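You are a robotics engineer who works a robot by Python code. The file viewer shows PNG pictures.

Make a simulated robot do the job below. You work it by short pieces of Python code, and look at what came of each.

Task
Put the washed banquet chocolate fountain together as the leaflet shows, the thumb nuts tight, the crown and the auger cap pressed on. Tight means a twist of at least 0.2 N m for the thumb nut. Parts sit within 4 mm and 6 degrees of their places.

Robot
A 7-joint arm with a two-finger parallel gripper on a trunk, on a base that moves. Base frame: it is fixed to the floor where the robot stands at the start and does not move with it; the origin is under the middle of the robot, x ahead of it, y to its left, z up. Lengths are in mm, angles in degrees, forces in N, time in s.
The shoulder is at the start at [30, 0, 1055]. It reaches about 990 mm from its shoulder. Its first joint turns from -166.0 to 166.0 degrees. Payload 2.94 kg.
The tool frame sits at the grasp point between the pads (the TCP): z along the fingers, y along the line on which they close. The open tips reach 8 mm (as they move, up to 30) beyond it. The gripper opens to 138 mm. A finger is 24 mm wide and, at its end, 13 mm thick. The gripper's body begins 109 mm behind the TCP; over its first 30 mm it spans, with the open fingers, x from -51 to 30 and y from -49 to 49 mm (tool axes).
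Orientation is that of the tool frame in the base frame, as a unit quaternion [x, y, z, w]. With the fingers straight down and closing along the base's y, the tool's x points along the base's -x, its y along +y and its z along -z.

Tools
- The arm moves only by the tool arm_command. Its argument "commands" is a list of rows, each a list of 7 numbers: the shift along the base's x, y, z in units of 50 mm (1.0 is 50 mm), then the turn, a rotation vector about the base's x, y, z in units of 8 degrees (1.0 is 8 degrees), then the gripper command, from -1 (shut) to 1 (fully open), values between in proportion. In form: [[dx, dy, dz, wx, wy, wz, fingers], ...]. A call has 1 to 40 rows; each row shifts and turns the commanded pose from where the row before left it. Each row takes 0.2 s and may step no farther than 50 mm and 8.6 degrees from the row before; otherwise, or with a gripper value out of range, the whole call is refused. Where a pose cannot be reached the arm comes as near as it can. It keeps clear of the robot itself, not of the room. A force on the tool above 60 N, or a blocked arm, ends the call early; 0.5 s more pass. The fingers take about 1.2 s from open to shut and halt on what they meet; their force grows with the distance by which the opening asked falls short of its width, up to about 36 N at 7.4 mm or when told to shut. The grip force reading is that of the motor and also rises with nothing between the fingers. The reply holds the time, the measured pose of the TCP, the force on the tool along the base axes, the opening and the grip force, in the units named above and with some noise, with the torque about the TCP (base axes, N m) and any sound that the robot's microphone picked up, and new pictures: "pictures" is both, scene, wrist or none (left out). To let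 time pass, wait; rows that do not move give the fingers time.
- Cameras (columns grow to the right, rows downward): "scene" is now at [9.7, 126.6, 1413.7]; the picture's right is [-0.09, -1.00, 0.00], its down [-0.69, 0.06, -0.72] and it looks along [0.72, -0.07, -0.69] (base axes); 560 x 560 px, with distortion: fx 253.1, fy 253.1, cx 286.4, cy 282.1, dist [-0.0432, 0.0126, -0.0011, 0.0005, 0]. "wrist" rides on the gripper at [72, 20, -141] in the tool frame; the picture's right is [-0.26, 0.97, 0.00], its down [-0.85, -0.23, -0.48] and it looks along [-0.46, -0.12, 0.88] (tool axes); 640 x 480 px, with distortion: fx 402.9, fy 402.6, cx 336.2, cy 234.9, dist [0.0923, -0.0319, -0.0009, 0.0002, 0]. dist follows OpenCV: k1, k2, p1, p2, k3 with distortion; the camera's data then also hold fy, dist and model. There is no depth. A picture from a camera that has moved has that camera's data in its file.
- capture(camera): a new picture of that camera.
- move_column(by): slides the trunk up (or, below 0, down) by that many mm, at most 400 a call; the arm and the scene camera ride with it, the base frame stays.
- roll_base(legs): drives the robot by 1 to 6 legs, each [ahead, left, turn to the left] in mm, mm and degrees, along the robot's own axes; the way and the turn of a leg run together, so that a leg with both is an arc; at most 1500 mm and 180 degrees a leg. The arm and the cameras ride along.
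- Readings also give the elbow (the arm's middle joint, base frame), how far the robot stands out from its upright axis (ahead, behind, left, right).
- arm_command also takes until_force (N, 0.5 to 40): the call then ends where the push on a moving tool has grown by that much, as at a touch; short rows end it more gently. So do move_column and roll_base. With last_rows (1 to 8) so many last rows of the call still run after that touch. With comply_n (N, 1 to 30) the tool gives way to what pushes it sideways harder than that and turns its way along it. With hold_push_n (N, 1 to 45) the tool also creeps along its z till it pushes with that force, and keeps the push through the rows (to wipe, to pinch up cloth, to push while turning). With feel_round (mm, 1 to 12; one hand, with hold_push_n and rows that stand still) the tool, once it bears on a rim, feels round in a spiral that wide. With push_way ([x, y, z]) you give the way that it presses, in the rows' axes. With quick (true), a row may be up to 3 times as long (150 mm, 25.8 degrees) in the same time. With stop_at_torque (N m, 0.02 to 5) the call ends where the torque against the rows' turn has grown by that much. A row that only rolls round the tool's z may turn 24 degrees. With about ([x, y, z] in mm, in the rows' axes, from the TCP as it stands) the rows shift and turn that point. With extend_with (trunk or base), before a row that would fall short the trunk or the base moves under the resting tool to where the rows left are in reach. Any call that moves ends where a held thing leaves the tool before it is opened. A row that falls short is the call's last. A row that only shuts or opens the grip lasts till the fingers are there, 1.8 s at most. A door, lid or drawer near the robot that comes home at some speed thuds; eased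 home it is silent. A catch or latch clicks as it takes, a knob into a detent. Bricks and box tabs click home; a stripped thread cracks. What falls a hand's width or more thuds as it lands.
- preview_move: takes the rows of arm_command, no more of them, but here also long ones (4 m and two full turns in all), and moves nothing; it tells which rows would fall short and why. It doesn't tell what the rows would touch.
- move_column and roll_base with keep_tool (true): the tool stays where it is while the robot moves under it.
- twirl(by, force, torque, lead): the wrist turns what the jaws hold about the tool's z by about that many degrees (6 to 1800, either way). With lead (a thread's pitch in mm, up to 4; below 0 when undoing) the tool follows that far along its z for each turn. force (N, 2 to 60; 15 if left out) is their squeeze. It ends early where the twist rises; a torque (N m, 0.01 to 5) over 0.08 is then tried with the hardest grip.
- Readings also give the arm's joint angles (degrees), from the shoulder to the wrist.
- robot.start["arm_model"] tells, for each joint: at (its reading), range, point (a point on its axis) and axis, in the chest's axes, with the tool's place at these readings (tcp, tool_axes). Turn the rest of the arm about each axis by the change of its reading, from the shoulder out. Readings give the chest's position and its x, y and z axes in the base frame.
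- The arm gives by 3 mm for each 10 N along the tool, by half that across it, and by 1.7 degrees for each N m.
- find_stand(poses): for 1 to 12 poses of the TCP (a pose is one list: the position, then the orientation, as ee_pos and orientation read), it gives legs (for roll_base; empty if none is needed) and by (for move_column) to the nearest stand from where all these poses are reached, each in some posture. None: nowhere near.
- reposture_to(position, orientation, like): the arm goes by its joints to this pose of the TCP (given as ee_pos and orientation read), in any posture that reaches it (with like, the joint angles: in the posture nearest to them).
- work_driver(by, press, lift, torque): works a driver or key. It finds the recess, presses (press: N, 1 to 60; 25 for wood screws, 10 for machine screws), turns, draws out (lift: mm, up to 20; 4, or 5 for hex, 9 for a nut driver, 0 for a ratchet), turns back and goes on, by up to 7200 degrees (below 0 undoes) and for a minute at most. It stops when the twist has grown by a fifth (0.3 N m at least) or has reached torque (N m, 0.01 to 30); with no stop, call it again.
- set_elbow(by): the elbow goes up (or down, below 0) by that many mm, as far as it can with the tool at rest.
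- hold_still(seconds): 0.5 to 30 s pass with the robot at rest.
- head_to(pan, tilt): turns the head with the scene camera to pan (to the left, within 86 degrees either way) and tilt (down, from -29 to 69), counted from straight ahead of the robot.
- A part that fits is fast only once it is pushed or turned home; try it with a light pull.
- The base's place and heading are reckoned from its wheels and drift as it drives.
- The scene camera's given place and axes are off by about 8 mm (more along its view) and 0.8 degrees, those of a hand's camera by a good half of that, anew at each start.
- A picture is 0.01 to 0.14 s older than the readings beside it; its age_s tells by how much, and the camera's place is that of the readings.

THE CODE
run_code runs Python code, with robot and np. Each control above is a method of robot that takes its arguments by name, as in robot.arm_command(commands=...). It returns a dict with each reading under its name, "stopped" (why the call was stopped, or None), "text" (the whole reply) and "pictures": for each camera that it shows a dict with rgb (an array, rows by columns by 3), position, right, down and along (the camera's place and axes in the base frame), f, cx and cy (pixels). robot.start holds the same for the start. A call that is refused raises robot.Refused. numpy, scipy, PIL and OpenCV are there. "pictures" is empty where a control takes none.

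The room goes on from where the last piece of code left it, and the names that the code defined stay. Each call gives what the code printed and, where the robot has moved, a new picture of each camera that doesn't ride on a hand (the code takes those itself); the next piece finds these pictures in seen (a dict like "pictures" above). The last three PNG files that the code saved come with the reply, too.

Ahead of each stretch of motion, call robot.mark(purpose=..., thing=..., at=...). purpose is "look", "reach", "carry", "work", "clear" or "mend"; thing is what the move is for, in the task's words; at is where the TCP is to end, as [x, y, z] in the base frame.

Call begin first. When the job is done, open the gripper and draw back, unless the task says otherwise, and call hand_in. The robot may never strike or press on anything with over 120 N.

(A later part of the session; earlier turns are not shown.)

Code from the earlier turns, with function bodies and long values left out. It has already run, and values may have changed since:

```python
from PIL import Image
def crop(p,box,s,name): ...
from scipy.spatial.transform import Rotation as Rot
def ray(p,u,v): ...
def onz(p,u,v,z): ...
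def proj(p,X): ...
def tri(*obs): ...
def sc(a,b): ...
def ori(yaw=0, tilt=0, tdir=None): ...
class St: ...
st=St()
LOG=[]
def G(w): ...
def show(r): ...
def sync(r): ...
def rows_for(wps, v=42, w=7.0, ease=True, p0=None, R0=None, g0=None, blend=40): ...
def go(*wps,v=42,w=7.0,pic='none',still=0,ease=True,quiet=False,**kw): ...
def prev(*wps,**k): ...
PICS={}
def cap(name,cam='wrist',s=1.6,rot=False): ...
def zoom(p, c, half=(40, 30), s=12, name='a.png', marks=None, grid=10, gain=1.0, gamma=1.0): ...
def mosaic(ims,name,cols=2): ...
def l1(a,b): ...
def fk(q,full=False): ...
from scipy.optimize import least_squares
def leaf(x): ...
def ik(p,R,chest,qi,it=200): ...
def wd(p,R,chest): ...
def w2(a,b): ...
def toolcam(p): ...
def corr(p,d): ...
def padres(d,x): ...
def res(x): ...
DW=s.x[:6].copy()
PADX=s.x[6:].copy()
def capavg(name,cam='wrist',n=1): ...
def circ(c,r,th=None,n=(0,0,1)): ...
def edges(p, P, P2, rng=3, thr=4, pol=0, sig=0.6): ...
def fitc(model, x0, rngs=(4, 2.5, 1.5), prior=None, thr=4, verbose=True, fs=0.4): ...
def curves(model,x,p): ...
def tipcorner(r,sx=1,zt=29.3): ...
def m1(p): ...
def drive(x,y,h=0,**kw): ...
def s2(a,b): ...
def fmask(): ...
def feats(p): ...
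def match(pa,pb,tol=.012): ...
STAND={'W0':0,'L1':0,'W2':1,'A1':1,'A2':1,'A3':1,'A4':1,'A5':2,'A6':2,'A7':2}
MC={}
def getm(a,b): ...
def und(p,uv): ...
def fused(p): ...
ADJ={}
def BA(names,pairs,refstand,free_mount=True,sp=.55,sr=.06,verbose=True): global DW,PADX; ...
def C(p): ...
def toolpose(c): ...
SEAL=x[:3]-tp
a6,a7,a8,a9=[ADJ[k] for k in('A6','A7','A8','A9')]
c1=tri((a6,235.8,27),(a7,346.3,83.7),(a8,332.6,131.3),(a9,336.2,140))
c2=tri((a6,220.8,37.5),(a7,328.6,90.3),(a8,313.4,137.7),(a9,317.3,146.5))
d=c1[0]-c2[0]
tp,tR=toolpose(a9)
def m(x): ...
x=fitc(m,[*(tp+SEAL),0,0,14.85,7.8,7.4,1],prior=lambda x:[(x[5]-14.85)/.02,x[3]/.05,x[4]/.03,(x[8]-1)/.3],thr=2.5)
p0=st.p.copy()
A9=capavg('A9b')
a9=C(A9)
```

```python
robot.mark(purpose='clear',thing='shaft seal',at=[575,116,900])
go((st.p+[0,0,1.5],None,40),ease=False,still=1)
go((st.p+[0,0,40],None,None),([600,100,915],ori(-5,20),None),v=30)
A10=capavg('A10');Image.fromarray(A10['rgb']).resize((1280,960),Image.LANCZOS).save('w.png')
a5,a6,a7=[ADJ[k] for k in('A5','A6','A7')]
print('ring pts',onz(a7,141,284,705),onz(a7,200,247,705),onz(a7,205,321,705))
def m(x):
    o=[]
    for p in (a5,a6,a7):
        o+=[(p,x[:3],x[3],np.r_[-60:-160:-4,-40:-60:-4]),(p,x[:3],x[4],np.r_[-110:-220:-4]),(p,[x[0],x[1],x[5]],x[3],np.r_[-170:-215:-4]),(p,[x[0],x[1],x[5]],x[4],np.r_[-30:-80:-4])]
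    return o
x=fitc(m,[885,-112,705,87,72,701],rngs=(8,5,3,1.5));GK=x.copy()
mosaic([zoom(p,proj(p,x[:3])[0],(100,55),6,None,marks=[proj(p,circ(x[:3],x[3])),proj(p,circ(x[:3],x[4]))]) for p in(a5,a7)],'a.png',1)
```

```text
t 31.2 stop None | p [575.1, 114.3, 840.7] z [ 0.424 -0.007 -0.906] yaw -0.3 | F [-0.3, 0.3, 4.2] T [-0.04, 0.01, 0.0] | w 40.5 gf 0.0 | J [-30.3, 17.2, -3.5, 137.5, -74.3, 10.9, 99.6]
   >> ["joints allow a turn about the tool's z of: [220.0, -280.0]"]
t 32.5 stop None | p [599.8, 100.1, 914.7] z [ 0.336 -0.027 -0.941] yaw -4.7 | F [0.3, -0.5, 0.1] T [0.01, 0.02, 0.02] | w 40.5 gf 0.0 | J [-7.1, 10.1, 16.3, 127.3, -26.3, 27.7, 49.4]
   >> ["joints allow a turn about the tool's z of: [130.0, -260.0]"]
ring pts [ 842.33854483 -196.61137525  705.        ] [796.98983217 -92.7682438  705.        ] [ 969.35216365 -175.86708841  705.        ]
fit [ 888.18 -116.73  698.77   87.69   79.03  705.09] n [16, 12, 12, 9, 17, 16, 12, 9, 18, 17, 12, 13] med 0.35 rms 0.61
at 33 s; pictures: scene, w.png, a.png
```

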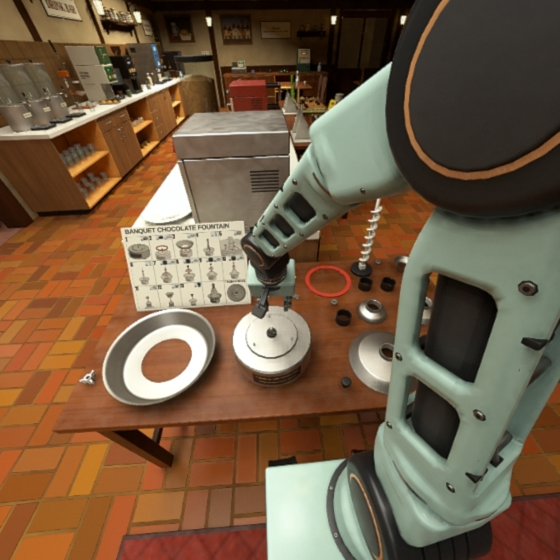

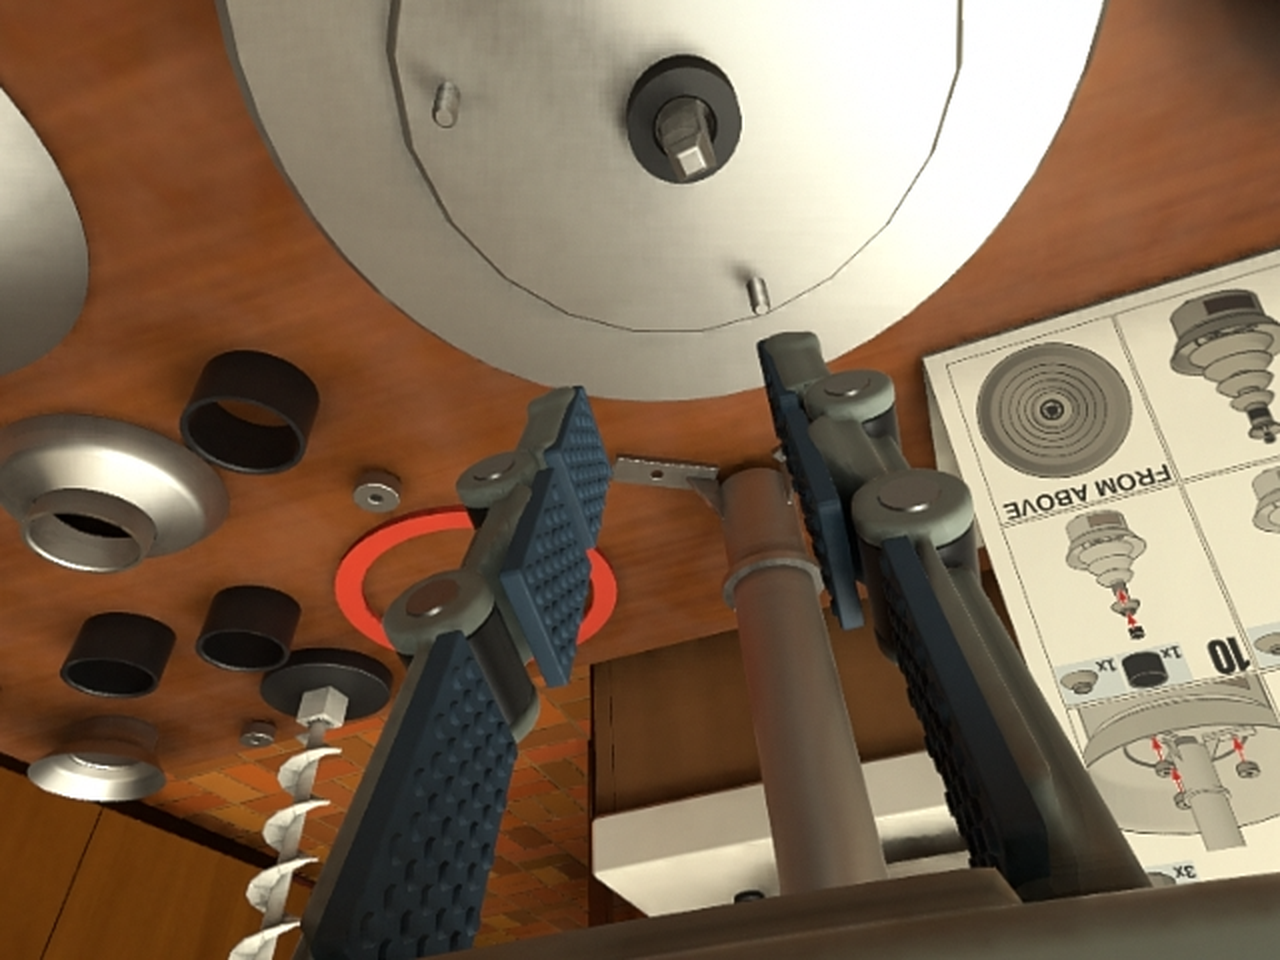

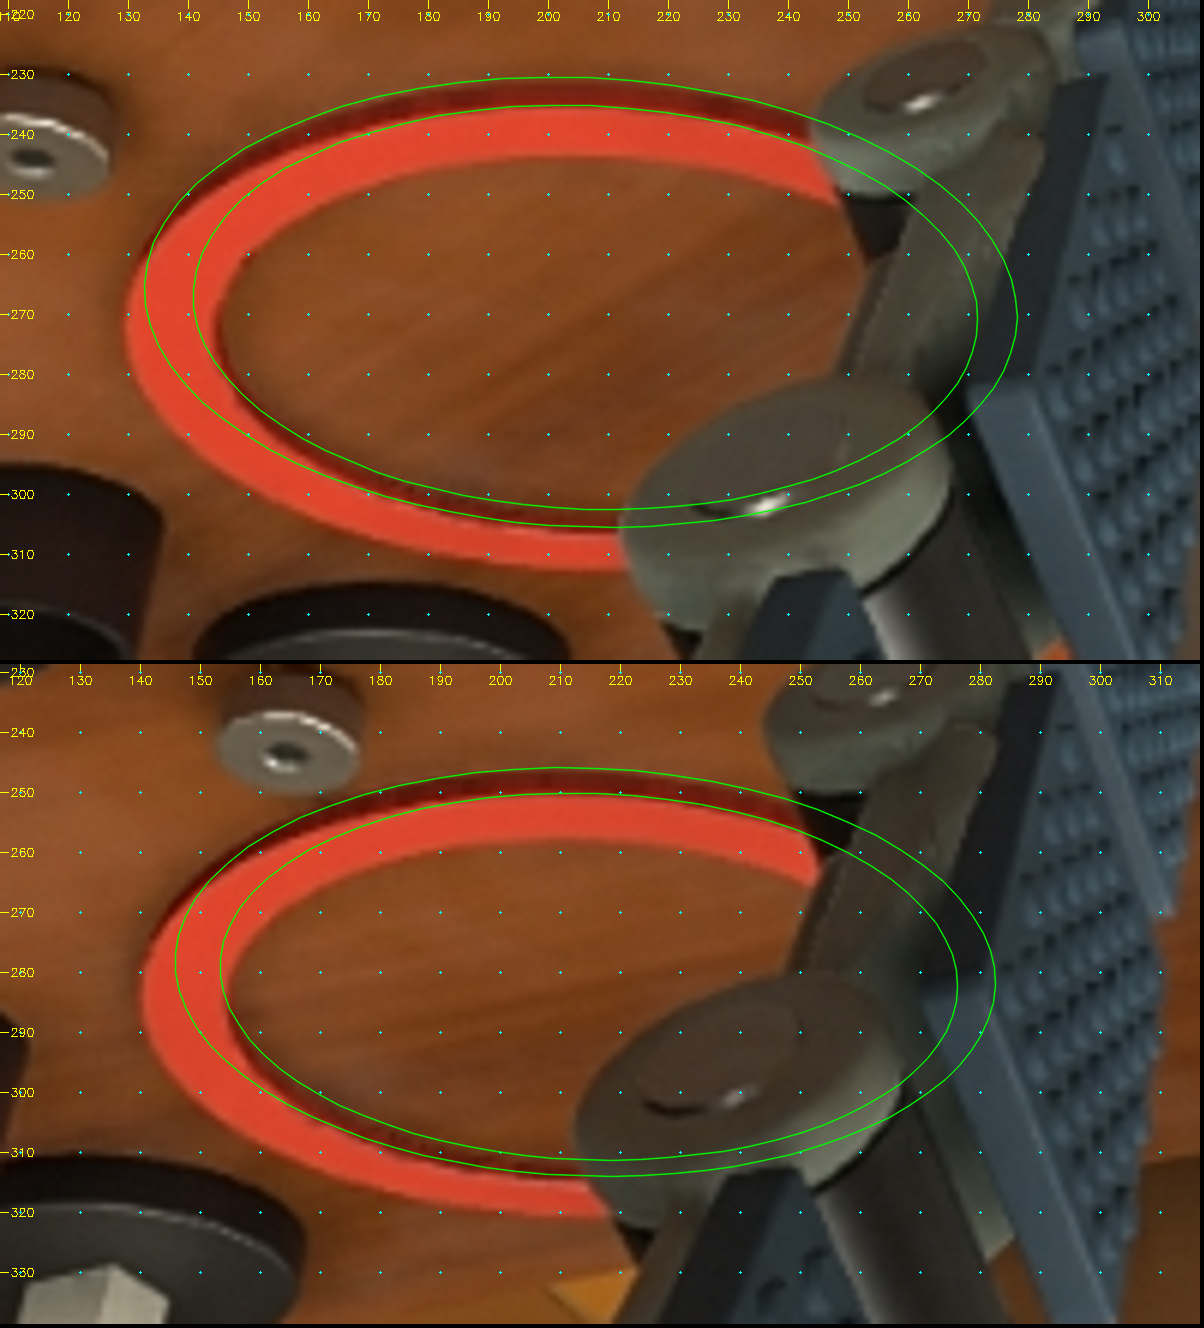

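```python
STAND['A10']=2
BA(['A5','A6','A7','A8','A9','A10'],[('A5','A6'),('A6','A7'),('A5','A7'),('A7','A8'),('A6','A8'),('A8','A9'),('A7','A9'),('A6','A9'),('A10','A7'),('A10','A6')],2,free_mount=False,verbose=False)
a5,a6,a7,a8,a10=[ADJ[k] for k in('A5','A6','A7','A8','A10')]
def redpic(p):
    a=p['rgb'].astype(float);v=np.clip((a[...,0]-a[...,1]-80)*3,0,255);q={k:p[k] for k in p if not k.startswith('_')};q['rgb']=np.repeat(v[...,None],3,2).astype(np.uint8);return q
rp=[redpic(p) for p in(a5,a6,a7,a10)]
def m(x):
    o=[]
    for p in rp[:3]: o+=[(p,x[:3],x[3],np.r_[-45:-200:-4]),(p,x[:3],x[4],np.r_[-45:-200:-4])]
    o+=[(rp[3],x[:3],x[3],np.r_[-70:-180:-4,50:90:4])]
    return o
x=fitc(m,[886,-117,707,90,75],rngs=(5,3,1.5),thr=15);GK=x.copy()
mosaic([zoom(p,proj(p,x[:3])[0],(100,55),6,None,marks=[proj(p,circ(x[:3],x[3])),proj(p,circ(x[:3],x[4])),proj(p,circ([x[0],x[1],700.5],x[3]))]) for p in(a5,a10)],'a.png',1)
def m(x):
    o=[]
    for p,th in((a6,np.r_[-120:70:3]),(a7,np.r_[-120:-35:3,30:120:3]),(a10,np.r_[-110:110:3]),(a5,np.r_[-40:70:3])): o+=[(p,[x[0],x[1],x[2]],x[3],th)]
    return o
x=fitc(m,[581.6,115.9,806,73.5],rngs=(4,3,2))
def m2(x):
    o=[]
    for p,th in((a6,np.r_[-90:5:3,30:70:3]),(a7,np.r_[-100:-25:3,30:90:3]),(a10,np.r_[-90:-20:3,20:90:3]),(a5,np.r_[-30:60:3])): o+=[(p,[x[0],x[1],x[2]],x[3],th)]
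    return o
x2=fitc(m2,[581.6,115.9,800,118],rngs=(10,6,3,2))
zoom(a7,(320,130),(240,130),3,'b.png',marks=curves(m,x,a7)+curves(m2,x2,a7),grid=50);
```

```text
fit [ 892.7  -120.81  703.69   91.72   76.16] n [37, 37, 38, 37, 39, 39, 37] med 0.23 rms 0.22
fit [580.68 116.76 806.13  72.56] n [64, 57, 67, 26] med 0.44 rms 0.66
fit [581.07 115.96 798.37 111.05] n [43, 42, 45, 24] med 0.13 rms 0.27
at 33 s; pictures: a.png, b.png
```

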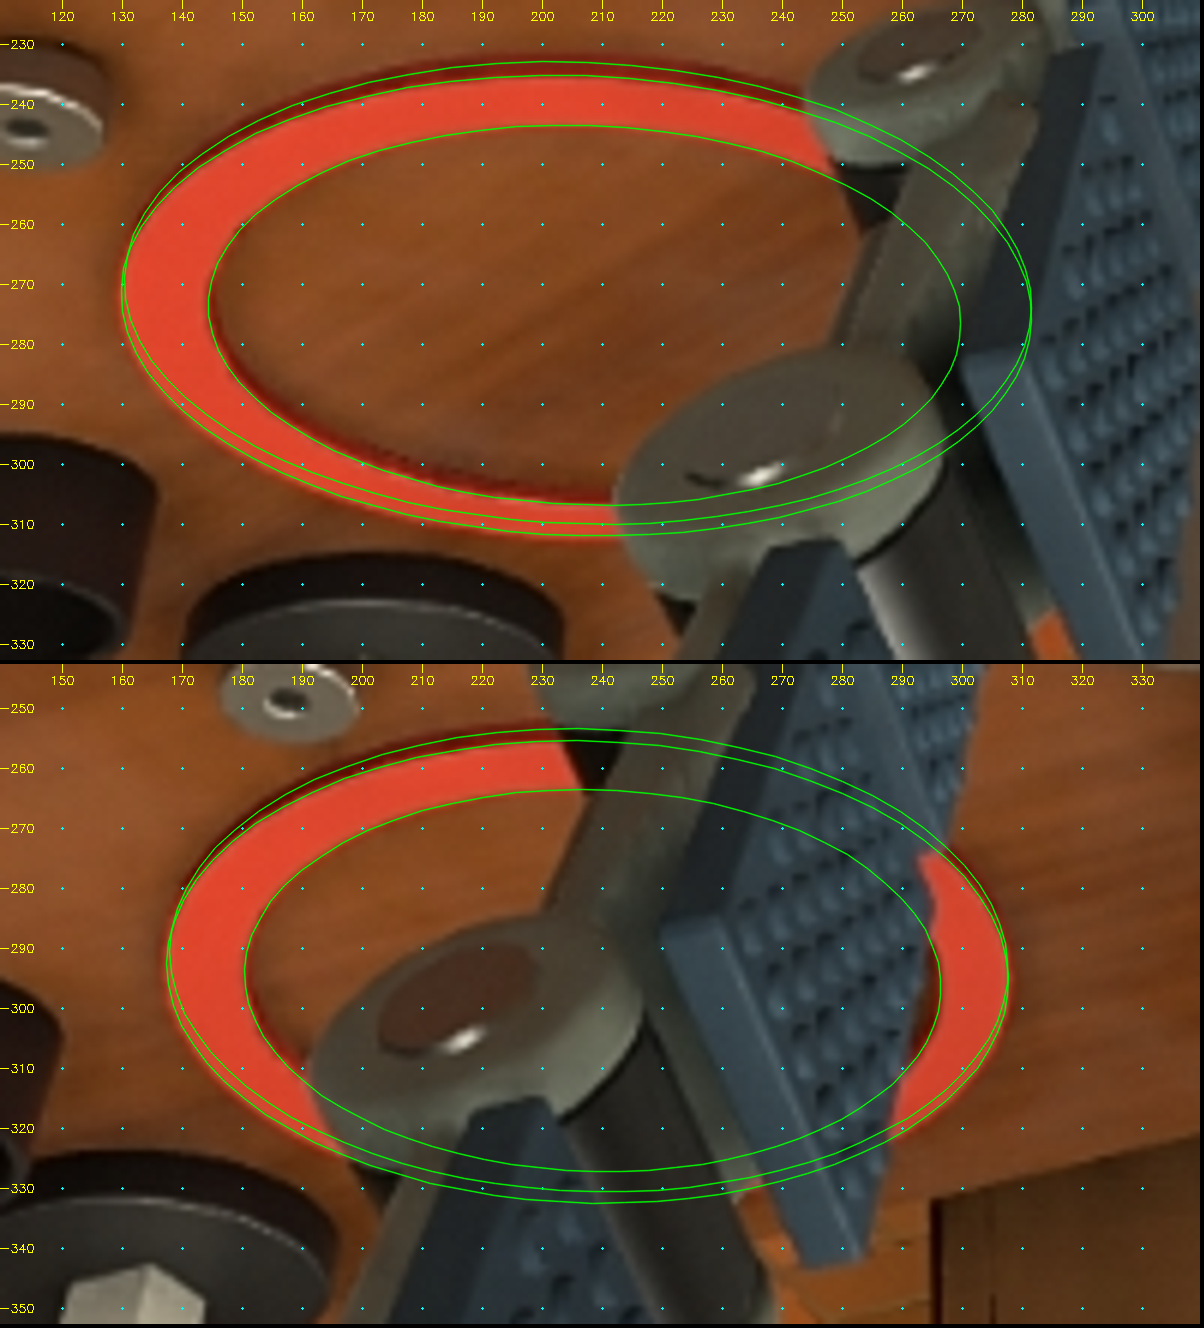

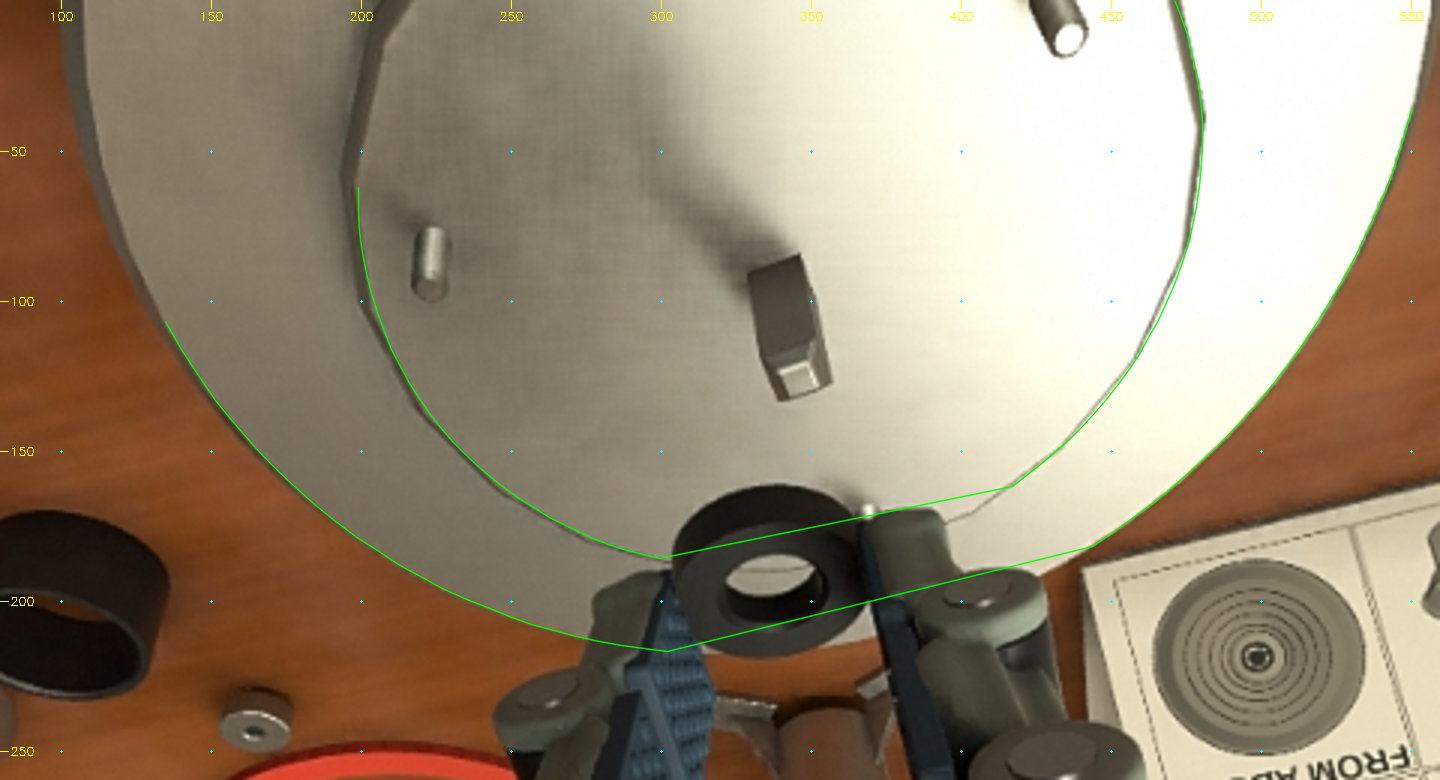

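```python
Rg=ori(60,0);yg=Rg.as_matrix()[:,1]
gp=np.array([889,-118.5,0])+83.3*yg;print(gp)
robot.mark(purpose='reach',thing='gasket',at=[float(gp[0]),float(gp[1]),732])
go(([720,-30,900],ori(35,8),34),([gp[0],gp[1],790],Rg,32),still=2)
B1=capavg('B1');Image.fromarray(B1['rgb']).resize((1280,960),Image.LANCZOS).save('w.png')
b1=C(B1);rb=redpic(b1)
def m(x): return [(rb,[x[0],x[1],705.7],x[2],np.r_[0:360:3]),(rb,[x[0],x[1],705.7],x[3],np.r_[0:360:3])]
x=fitc(m,[889,-118.5,91,75.5],rngs=(8,5,3,1.5),thr=15);print(toolpose(b1)[0],st.p)
```

```text
[816.86008386 -76.85         0.        ]
t 35.5 stop None | p [816.2, -78.5, 788.8] z [-0.002 -0.001 -1.   ] yaw 60.3 | F [-1.0, 0.2, 0.4] T [-0.01, 0.02, 0.0] | w 31.8 gf 0.2 | J [17.1, 61.0, 24.9, 62.6, -25.0, 61.6, -51.6]
   >> ['mean force: [0.19, -0.15, -0.16]', "joints allow a turn about the tool's z of: [260.0, -130.0]"]
fit [ 890.47 -120.38   90.96   75.72] n [104, 99] med 0.34 rms 0.45
[816.54349374 -78.45367918 789.30294539] [816.86008386 -76.85       790.        ]
at 35 s; pictures: scene, w.png
```

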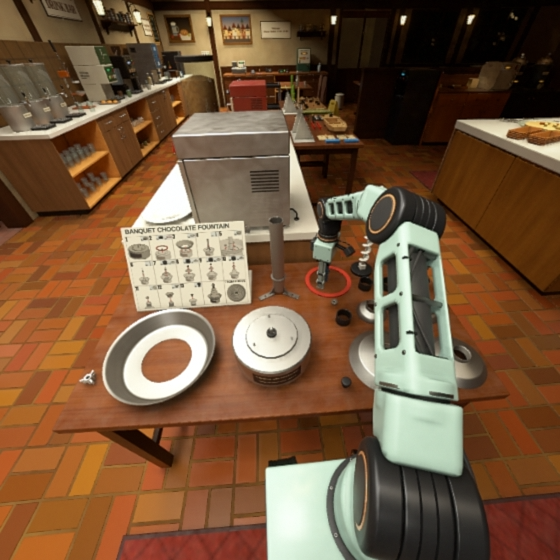

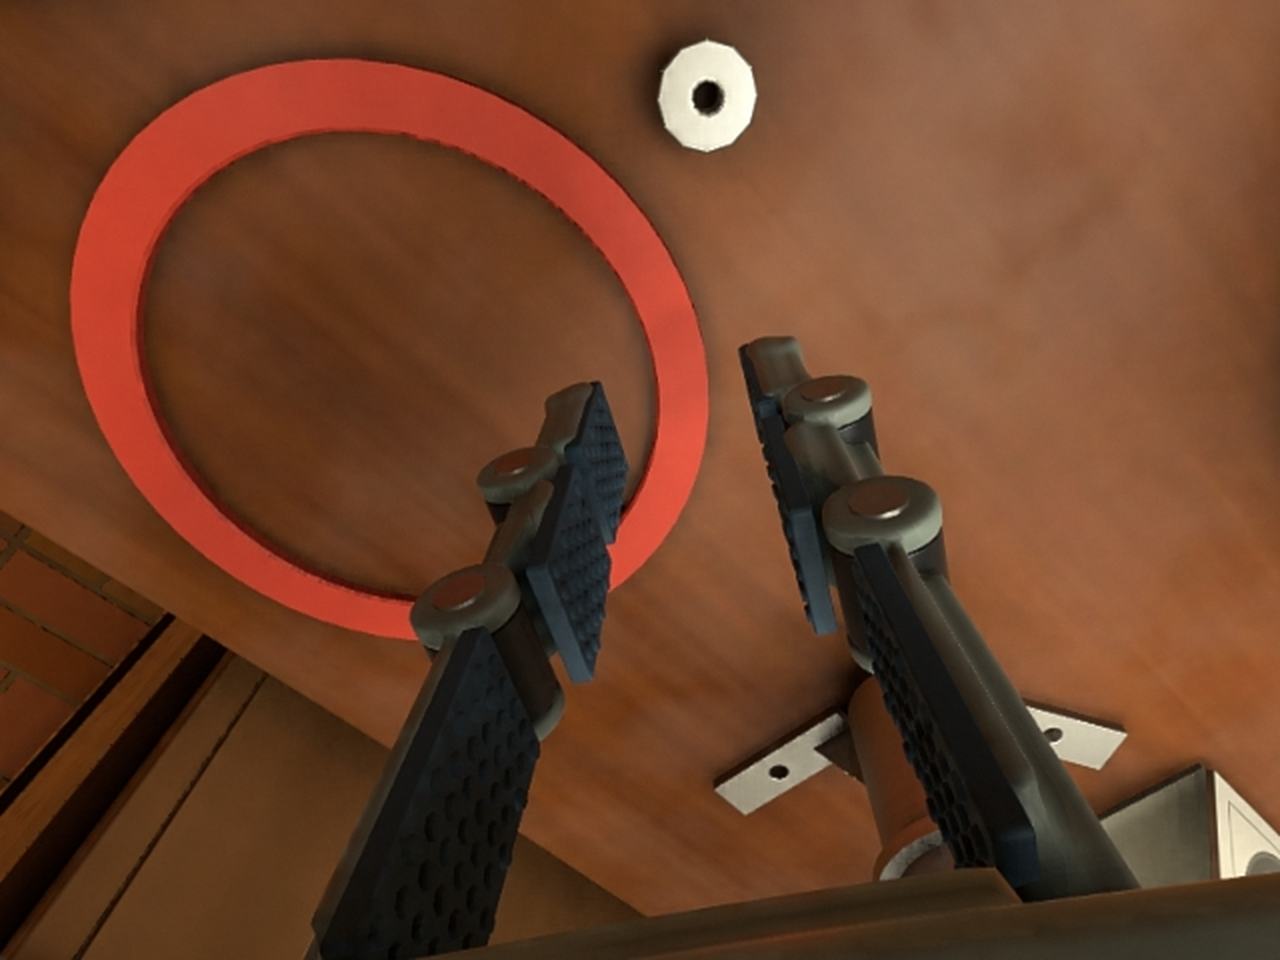

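```python
go(([818.6,-77.2,732.0],None,30),v=22,still=1)
r=go((None,None,'shut'),still=1)
B2=capavg('B2')
if 10<r['gripper_width']<18:
    robot.mark(purpose='carry',thing='gasket',at=[498,116,880])
    go(([818,-77,770],),v=15,still=1)
    B3=capavg('B3')
mosaic([B2['rgb'],B3['rgb']],'w.png')
```

```text
t 36.9 stop None | p [820.2, -76.8, 731.4] z [-0.002 -0.004 -1.   ] yaw 60.2 | F [0.4, -2.0, -0.5] T [-0.02, 0.01, -0.03] | w 29.1 gf 0.0 | J [16.7, 67.3, 25.1, 60.5, -27.7, 57.8, -50.5]
   >> ["joints allow a turn about the tool's z of: [250.0, -130.0]"]
t 37.9 stop None | p [820.1, -76.9, 731.2] z [-0.004 -0.005 -1.   ] yaw 60.2 | F [0.5, 0.2, 0.0] T [-0.04, 0.0, -0.04] | w 13.9 gf 36.2 | J [16.7, 67.3, 25.0, 60.5, -27.7, 57.8, -50.4]
   >> ['mean force: [0.03, -0.04, -0.08]', "joints allow a turn about the tool's z of: [250.0, -130.0]"]
t 39.3 stop None | p [817.4, -77.7, 769.4] z [-0.003 -0.002 -1.   ] yaw 60.2 | F [0.0, 1.0, -0.1] T [0.05, 0.04, -0.02] | w 13.9 gf 36.0 | J [17.3, 63.2, 25.7, 61.9, -26.6, 60.4, -50.8]
   >> ["joints allow a turn about the tool's z of: [250.0, -130.0]"]
at 39 s; pictures: scene, w.png
```

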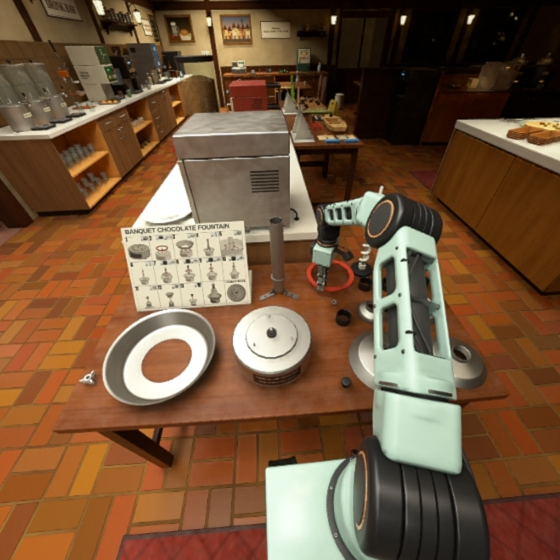

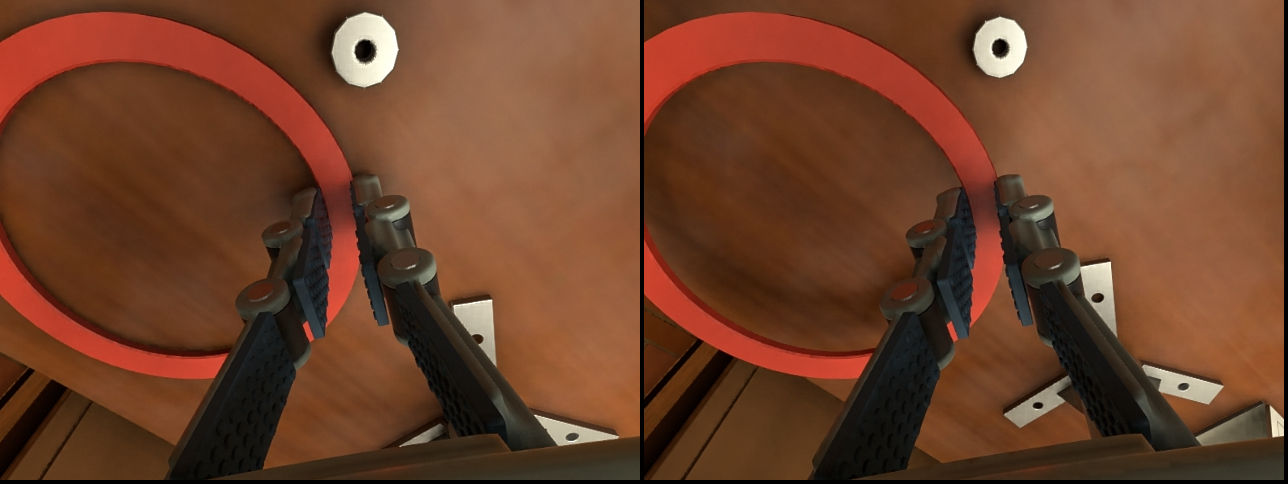

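```python
Rg2=ori(90,0)
go(([750,-65,865],ori(65,0)),([530,90,885],ori(87,0)),([498,116,875],Rg2),still=2)
B4=capavg('B4');Image.fromarray(B4['rgb']).resize((1280,960),Image.LANCZOS).save('w.png')
b4=C(B4);tp,tR=toolpose(b4);print(tp,st.p)
rb=redpic(b4)
def m(x): 
    n=(x[3],x[4],1);return [(rb,x[:3],91,np.r_[0:360:3],n),(rb,x[:3],75.6,np.r_[150:330:3],n)]
x=fitc(m,[*(tp+[83.3,0,-25.5]),0,0],rngs=(8,5,3,1.5),thr=15);print(x[:3]-tp,np.degrees(x[3:]))
```

```text
t 42.4 stop None | p [498.7, 115.2, 873.7] z [ 0.    -0.006 -1.   ] yaw 90.3 | F [-0.3, 0.8, -1.2] T [0.01, 0.05, -0.02] | w 13.9 gf 36.5 | J [17.6, 16.8, 46.2, 129.4, -19.2, 40.5, -47.8]
   >> ['mean force: [-0.16, -0.01, -0.64]', "joints allow a turn about the tool's z of: [240.0, -170.0]"]
[499.41605982 115.00255977 873.91163528] [498. 116. 875.]
fit [ 5.8182e+02  1.0958e+02  8.4750e+02 -1.0000e-02 -1.0000e-02] n [63, 36] med 0.25 rms 0.41
[ 82.40886647  -5.4215039  -26.41492282] [-0.44205282 -0.74797325]
at 42 s; pictures: scene, w.png
```

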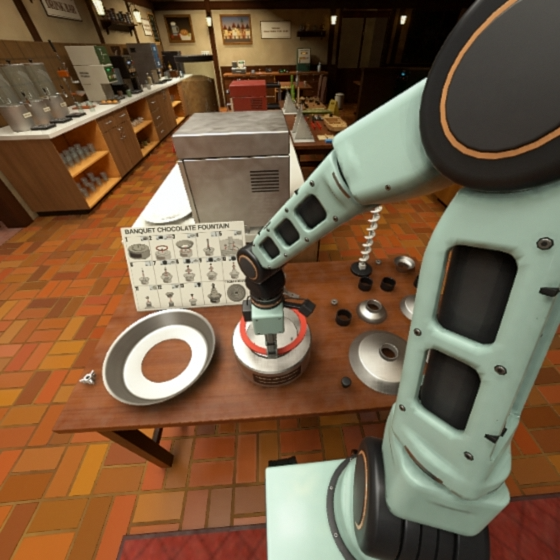

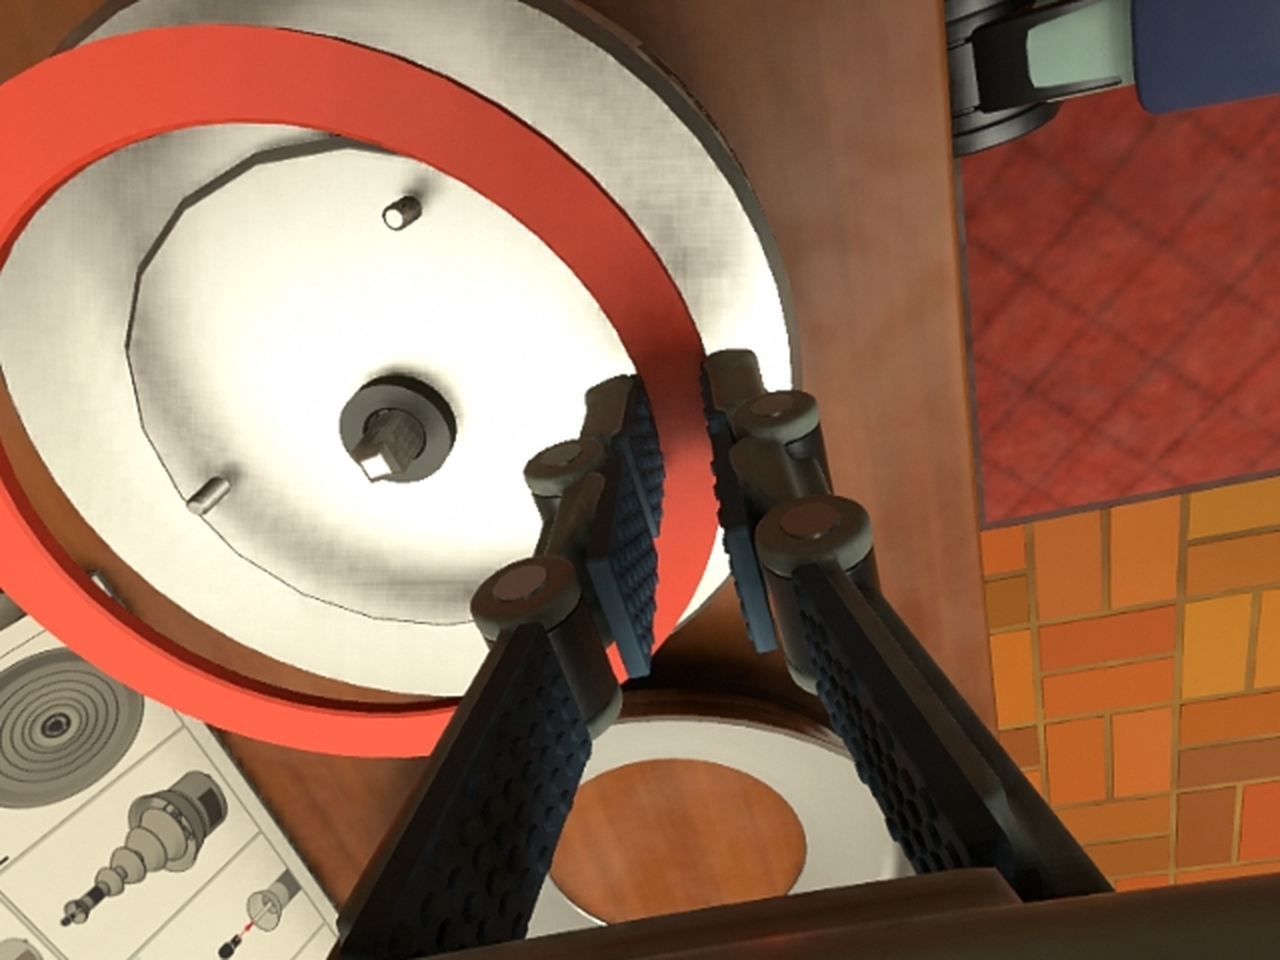

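```python
mosaic([zoom(b4,(195,218),(32,32),9,None),zoom(b4,(200,106),(20,20),9,None),zoom(b4,(104,248),(20,20),9,None)],'a.png',3)
zoom(b4,(200,190),(200,190),3,'b.png',marks=[proj(b4,circ(x[:3],91,None,(x[3],x[4],1))),proj(b4,circ(x[:3],75.6,None,(x[3],x[4],1))),proj(b4,circ([581,116,808],73)),proj(b4,circ([581,116,800],110))],grid=50);
GKH=x[:3]-tp
```

```text
at 42 s; pictures: a.png, b.png
```

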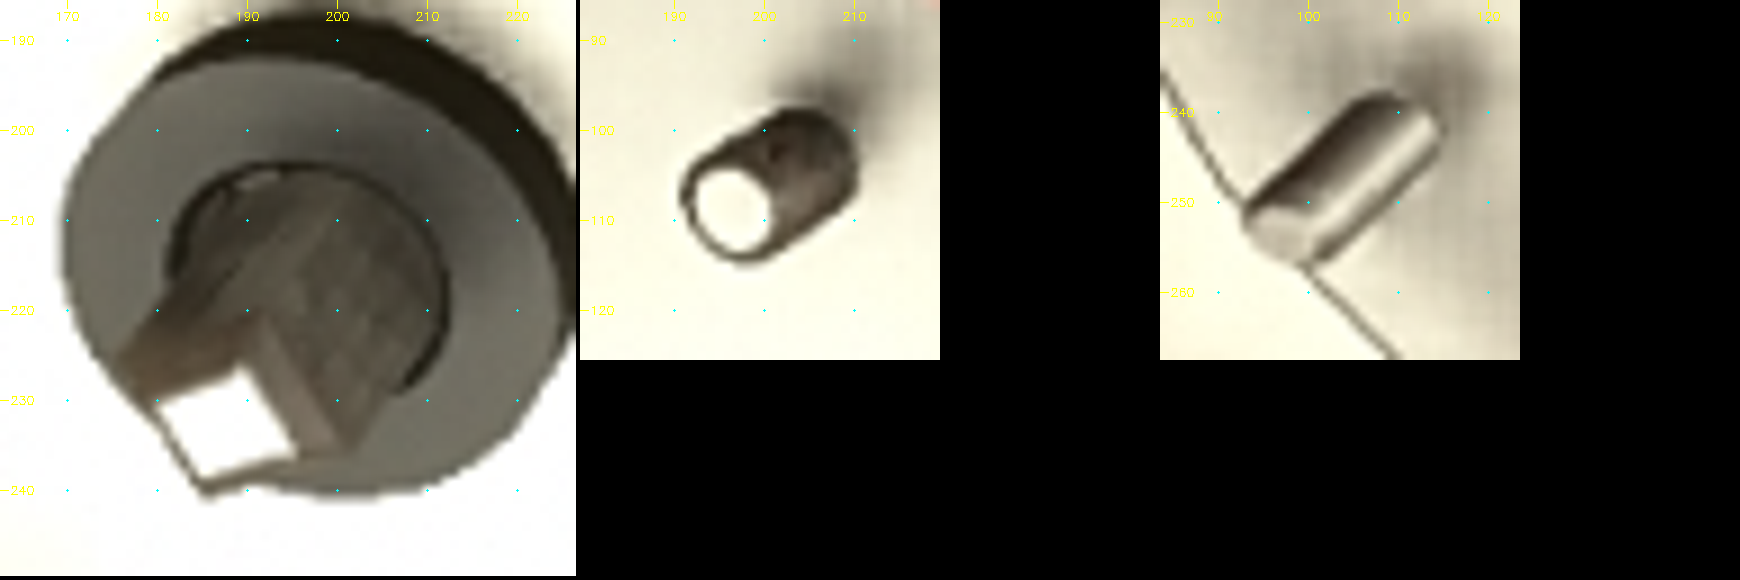

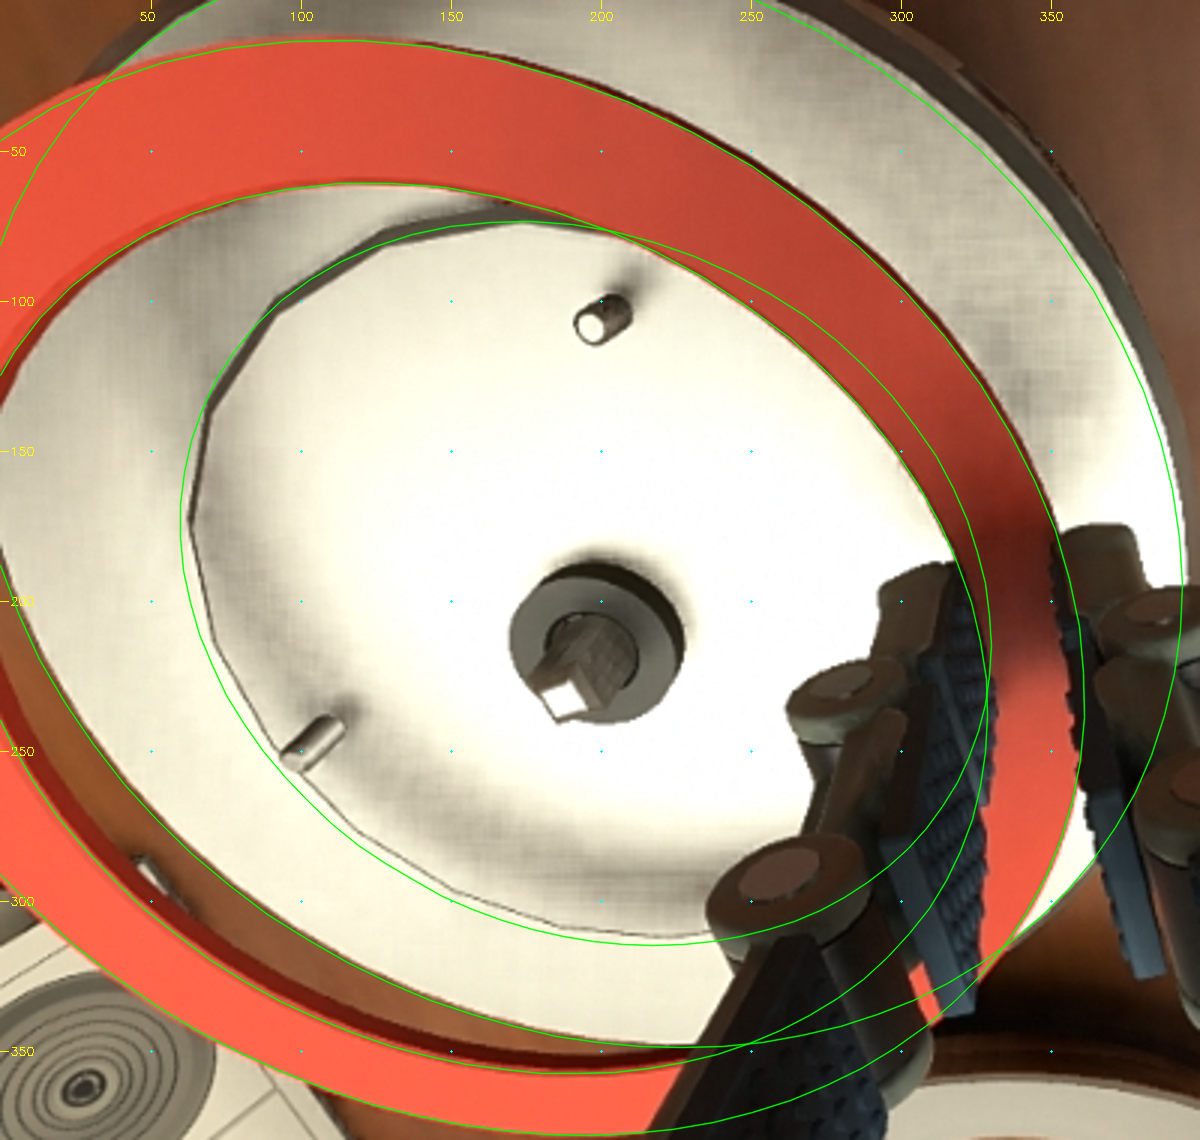

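```python
for k in('B1','B2','B3','B4'): STAND[k]=2
Z=lambda n,c,h=14,s=9,g=1:zoom(PICS[n],c,(h,h),s,None,gamma=g,grid=5)
mosaic([Z('A10',(346,80)),Z('A10',(223,57)),Z('A10',(380,153)),Z('A10',(328,237)),Z('A10',(188,248)),
 Z('A5',(331,143)),Z('A5',(251,196)),Z('A5',(114,244)),Z('A6',(163,232)),Z('A7',(164,244)),
 Z('B1',(353,49)),Z('B1',(389,386)),Z('B1',(526,367)),Z('B2',(365,51)),Z('B3',(356,48)),
 Z('B3',(454,297)),Z('B3',(394,405)),Z('B3',(540,386)),Z('B2',(478,339)),Z('B2',(572,437))],'a.png',5)
```

```text
at 42 s; pictures: a.png
```

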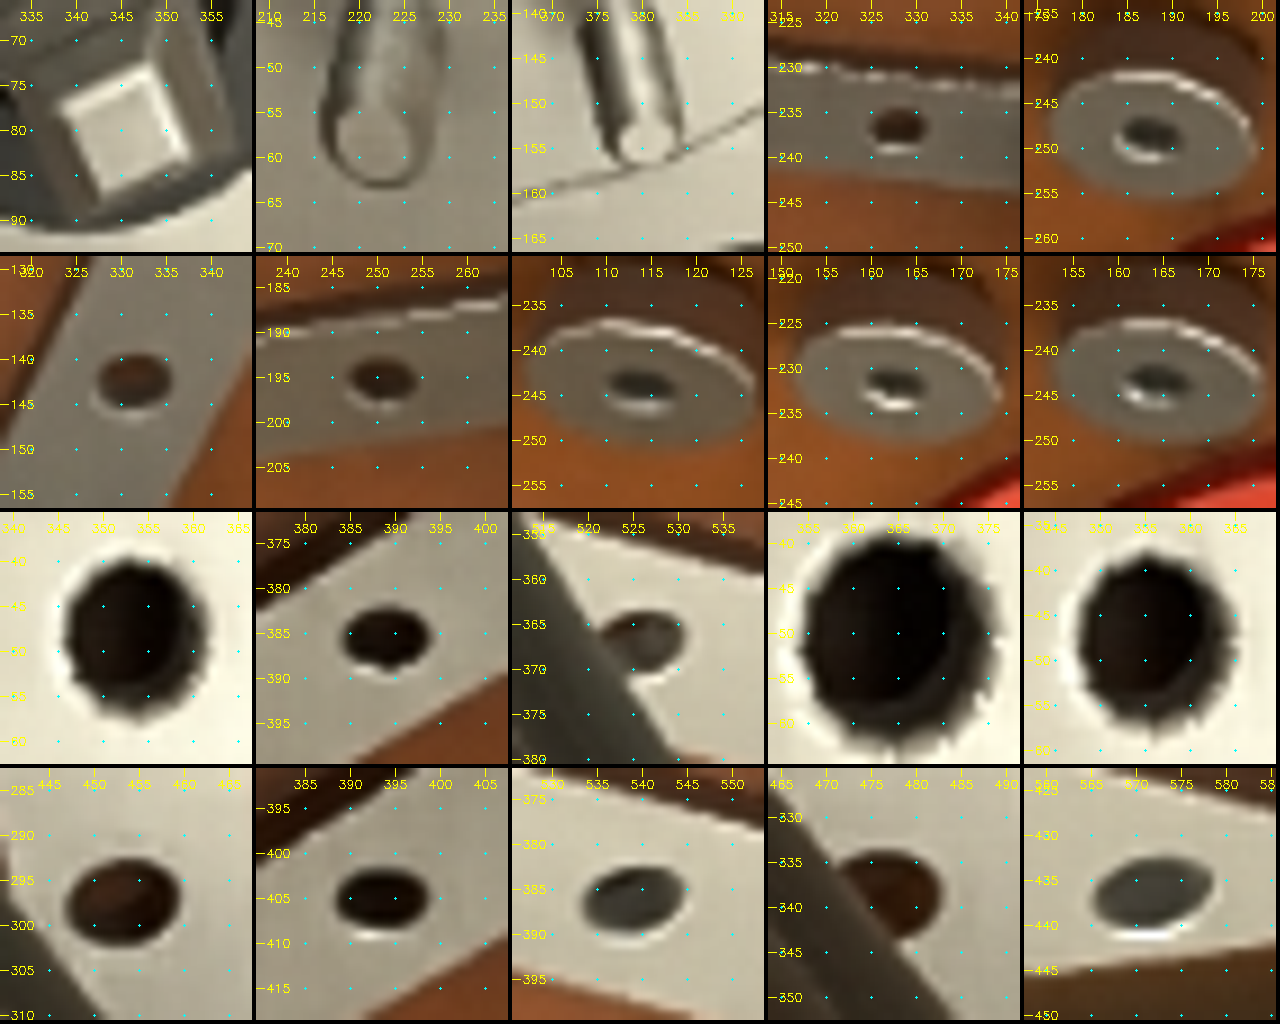

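```python
TR={'shaft':[('A6',232.8,68.7),('A7',345.8,126),('A9',336.1,189.8),('A10',345.4,80),('B4',187.7,232.7)],
'studR':[('A6',108,55.8),('A7',223,96.3),('B4',196.4,108.7),('A10',222,58.7)],
'studF':[('A5',71.3,83.3),('A6',299.3,135.6),('B4',97,253.3),('A10',380.3,154.2)],
'holeL':[('A5',331.4,142.8),('B1',526,367.5),('B3',539,386.6),('B2',571.8,436.9),('L1',76.5,56.3),('W0',327.6,376)],
'holeR':[('A5',250.5,195.8),('A10',327.9,237),('B3',453.2,297.8),('B2',476.5,339)],
'holeB':[('B1',388.9,385.9),('B3',393.4,405.6)],
'nut1':[('A10',187.4,248.7),('A5',113.9,244.3),('A6',162.7,232.1),('A7',164.1,243.9),('B1',353.2,48.5),('B2',364.5,51),('B3',355.7,48)]}
def BA(names,pairs,refstand,tracks={},zprior={},free_mount=True,sp=.55,sr=.06,verbose=True):
    global DW,PADX
    stands=sorted({STAND[n] for n in names}-{refstand});F={n:fused(PICS[n]) for n in names}
    D=[]
    for a,b in pairs:
        if a not in names or b not in names: continue
        m=getm(a,b)
        if len(m)>=6: D.append((a,b,und(PICS[a],[k[0] for k in m]),und(PICS[b],[k[1] for k in m])))
    T={k:[(n,und(PICS[n],[(u,v)])[0]) for n,u,v in t if n in names] for k,t in tracks.items()};T={k:t for k,t in T.items() if len(t)>1}
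    N=14+6*len(names);N2=N+4*len(stands)
    def cams(x):
        d=x[:6] if free_mount else DW;out={}
        for i,n in enumerate(names):
            c=corr(F[n],d);v=x[14+6*i:20+6*i];R=Rot.from_rotvec(np.radians(v[3:])).as_matrix()@np.stack([c['right'],c['down'],c['along']],1);o=c['position']+v[:3]
            if STAND[n]!=refstand:
                k=N+4*stands.index(STAND[n]);s=x[k:k+4];Rz=Rot.from_euler('z',s[3],degrees=True).as_matrix();c0=np.array([600,100,0])
                R=Rz@R;o=Rz@(o-c0)+c0+s[:3]
            out[n]=(o,R)
        return out
    def res(x):
        cm=cams(x);o=[]
        for a,b,na,nb in D:
            (oa,Ra),(ob,Rb)=cm[a],cm[b];da=na@Ra.T;db=nb@Rb.T;t=ob-oa
            e=(np.cross(da,db)@t)/np.sqrt((np.cross(t,da)**2).sum(1)+(np.cross(t,db)**2).sum(1))*403/.35
            o.append(np.sign(e)*np.sqrt(2*np.log1p(e*e/2))*min(1,np.sqrt(30/len(e))))
        v=x[14:N].reshape(-1,6);o+=[(v[:,:3]/sp).ravel(),(v[:,3:]/sr).ravel(),(x[N:N2].reshape(-1,4)/[10,10,1,.6]).ravel()]
        o+=[padres(x[:6],x[6:14])/1.0,x[:3]/3,x[3:6]/.3]
        for j,(k,t) in enumerate(T.items()):
            X=x[N2+3*j:N2+3*j+3]
            for n,d in t:
                c=cm[n][1].T@(X-cm[n][0]);o.append((c[:2]/c[2]-d[:2]/d[2])*403/.35)
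            if k in zprior: o.append([(X[2]-zprior[k][0])/zprior[k][1]])
        return np.concatenate(o)
    X0=[tri(*[(C(PICS[n]),u,v) for n,u,v in tracks[k] if n in names])[0] for k in T]
    x0=np.concatenate([DW,PADX,np.zeros(N2-14),*X0])
    s=least_squares(res,x0,x_scale='jac',max_nfev=30);x=s.x
    if free_mount: DW=x[:6].copy();PADX=x[6:14].copy()
    for n,(o,R) in cams(x).items():
        q=dict(PICS[n]);q['position']=o;q['right'],q['down'],q['along']=R.T;ADJ[n]=q
    PT={k:x[N2+3*j:N2+3*j+3] for j,k in enumerate(T)}
    if verbose:
        sd=np.sqrt(np.diag(np.linalg.pinv(s.jac.T@s.jac)))
        print('mount',x[:6].round(2),'sd',sd[:6].round(2),'pad',x[6:14].round(1),'cost',round(s.cost,1),len(s.fun))
        if verbose>1:
            for i,n in enumerate(names): print('  ',n,x[14+6*i:20+6*i].round(2))
        print('stands',stands,x[N:N2].round(2))
        for k in PT: print('  ',k,PT[k].round(1),[float(np.linalg.norm(proj(ADJ[n],PT[k])[0]-[u,v]).round(1)) for n,u,v in tracks[k] if n in names])
    return PT
PAIRS=list(MC.keys())+[('B1','B2'),('B2','B3'),('B1','B3')]
PT=BA(['W0','L1','A1','A2','A3','A4','A5','A6','A7','A8','A9','A10','B1','B2','B3','B4'],PAIRS,2,TR,verbose=2)
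```

```text
mount [-3.04 -0.62 -3.12  0.11  0.18 -0.52] sd [0.2  0.42 0.62 0.09 0.06 0.06] pad [11.7 29.   7.8 31.5 71.7  0.2  1.6  2.6] cost 509.5 5100
   W0 [-0.03  0.22  0.2   0.   -0.02  0.03]
   L1 [ 0.03 -0.23 -0.17 -0.02  0.01 -0.01]
   A1 [ 0.11 -0.18  0.08 -0.04 -0.02  0.  ]
   A2 [0.11 0.01 0.26 0.   0.   0.01]
   A3 [ 0.01  0.01 -0.16 -0.01 -0.01  0.01]
   A4 [-0.23  0.14 -0.02  0.02 -0.02 -0.02]
   A5 [-0.29  0.09  0.12  0.01  0.02 -0.01]
   A6 [-0.09 -0.81 -0.26  0.03  0.08  0.  ]
   A7 [ 0.24  0.14 -0.44  0.02  0.03 -0.  ]
   A8 [-0.1   0.01 -0.    0.01  0.01 -0.06]
   A9 [-0.27  0.34 -0.34  0.02 -0.04  0.02]
   A10 [ 0.08  0.05  0.38 -0.04 -0.01  0.04]
   B1 [ 0.24  0.3  -0.01 -0.02  0.01 -0.01]
   B2 [-0.39 -0.18  0.24  0.05 -0.01  0.04]
   B3 [ 0.32 -0.34 -0.02 -0.03 -0.02 -0.04]
   B4 [ 0.27  0.42  0.15  0.02 -0.01  0.01]
stands [0, 1] [-1.3  -5.64  0.09 -0.09 -0.11 -3.75  0.52 -0.11]
   shaft [580.4 116.1 833.7] [0.2, 0.2, 0.3, 0.1, 0.2]
   studR [555.7  61.7 820.6] [0.1, 0.1, 0.0, 0.1]
   studF [640.5 121.5 820.2] [0.1, 0.1, 0.2, 0.1]
   holeL [827.3 134.9 704.1] [0.1, 0.3, 0.2, 0.2, 0.1, 0.3]
   holeR [822.8  31.  704.1] [0.3, 0.1, 0.5, 0.6]
   holeB [914.1  77.5 705.6] [0.0, 0.0]
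   nut1 [ 768.5 -118.4  712.9] [0.2, 0.1, 0.1, 0.2, 0.0, 0.1, 0.0]
at 42 s; pictures: none, as the robot has not moved
```

```python
FC=np.array([580.4,116.1])
b4=ADJ['B4'];tp,tR=toolpose(b4);rb=redpic(b4)
def m(x): 
    n=(x[3],x[4],1);return [(rb,x[:3],91,np.r_[-170:-40:3,15:80:3],n),(rb,x[:3],75.6,np.r_[200:290:3],n),(rb,x[:3],75.6,np.r_[10:80:3],n)]
x=fitc(m,[*(tp+GKH),0,0],rngs=(3,1.5),thr=15);print(x[:3],x[:3]-tp,np.degrees(x[3:]))
d=FC-x[:2];print(d)
p0=st.p.copy()
robot.mark(purpose='carry',thing='gasket',at=[float(p0[0]+d[0]),float(p0[1]+d[1]),839])
go((p0+[d[0],d[1],-22],),(p0+[d[0],d[1],-29],),v=12,still=2)
B5=capavg('B5');b5=C(B5);tp,tR=toolpose(b5);print(tp)
rb=redpic(b5);x=fitc(m,[*(tp+GKH),0,0],rngs=(3,1.5),thr=15);print(x[:3],x[:3]-tp,np.degrees(x[3:]))
GKH=x[:3]-tp
zoom(b5,(200,190),(200,190),3,'b.png',marks=[proj(b5,[PT['shaft'],PT['studR'],PT['studF']])],grid=50);
```

```text
fit [ 5.8250e+02  1.0994e+02  8.4727e+02 -1.0000e-02 -2.0000e-02] n [50, 30, 24] med 0.41 rms 0.51
[582.49571171 109.94315322 847.26694996] [ 82.80965691  -5.53162316 -26.81759643] [-0.54865526 -0.99510182]
[-2.09571171  6.15684678]
t 43.9 stop None | p [496.8, 121.2, 844.7] z [ 0.    -0.006 -1.   ] yaw 90.3 | F [-0.1, 0.7, -1.1] T [0.01, 0.04, -0.02] | w 13.9 gf 35.4 | J [12.9, 21.1, 42.5, 130.5, -24.7, 36.4, -42.0]
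   >> ['mean force: [0.05, 0.18, -0.5]', "joints allow a turn about the tool's z of: [300.0, -170.0]"]
[497.42717583 120.77609295 844.97082628]
fit [ 5.8009e+02  1.1525e+02  8.1852e+02 -1.0000e-02 -1.0000e-02] n [52, 30, 24] med 0.43 rms 0.53
[580.09141436 115.25348452 818.52428281] [ 82.66423853  -5.52260843 -26.44654347] [-0.35688778 -0.5872984 ]
at 44 s; pictures: scene, b.png
```

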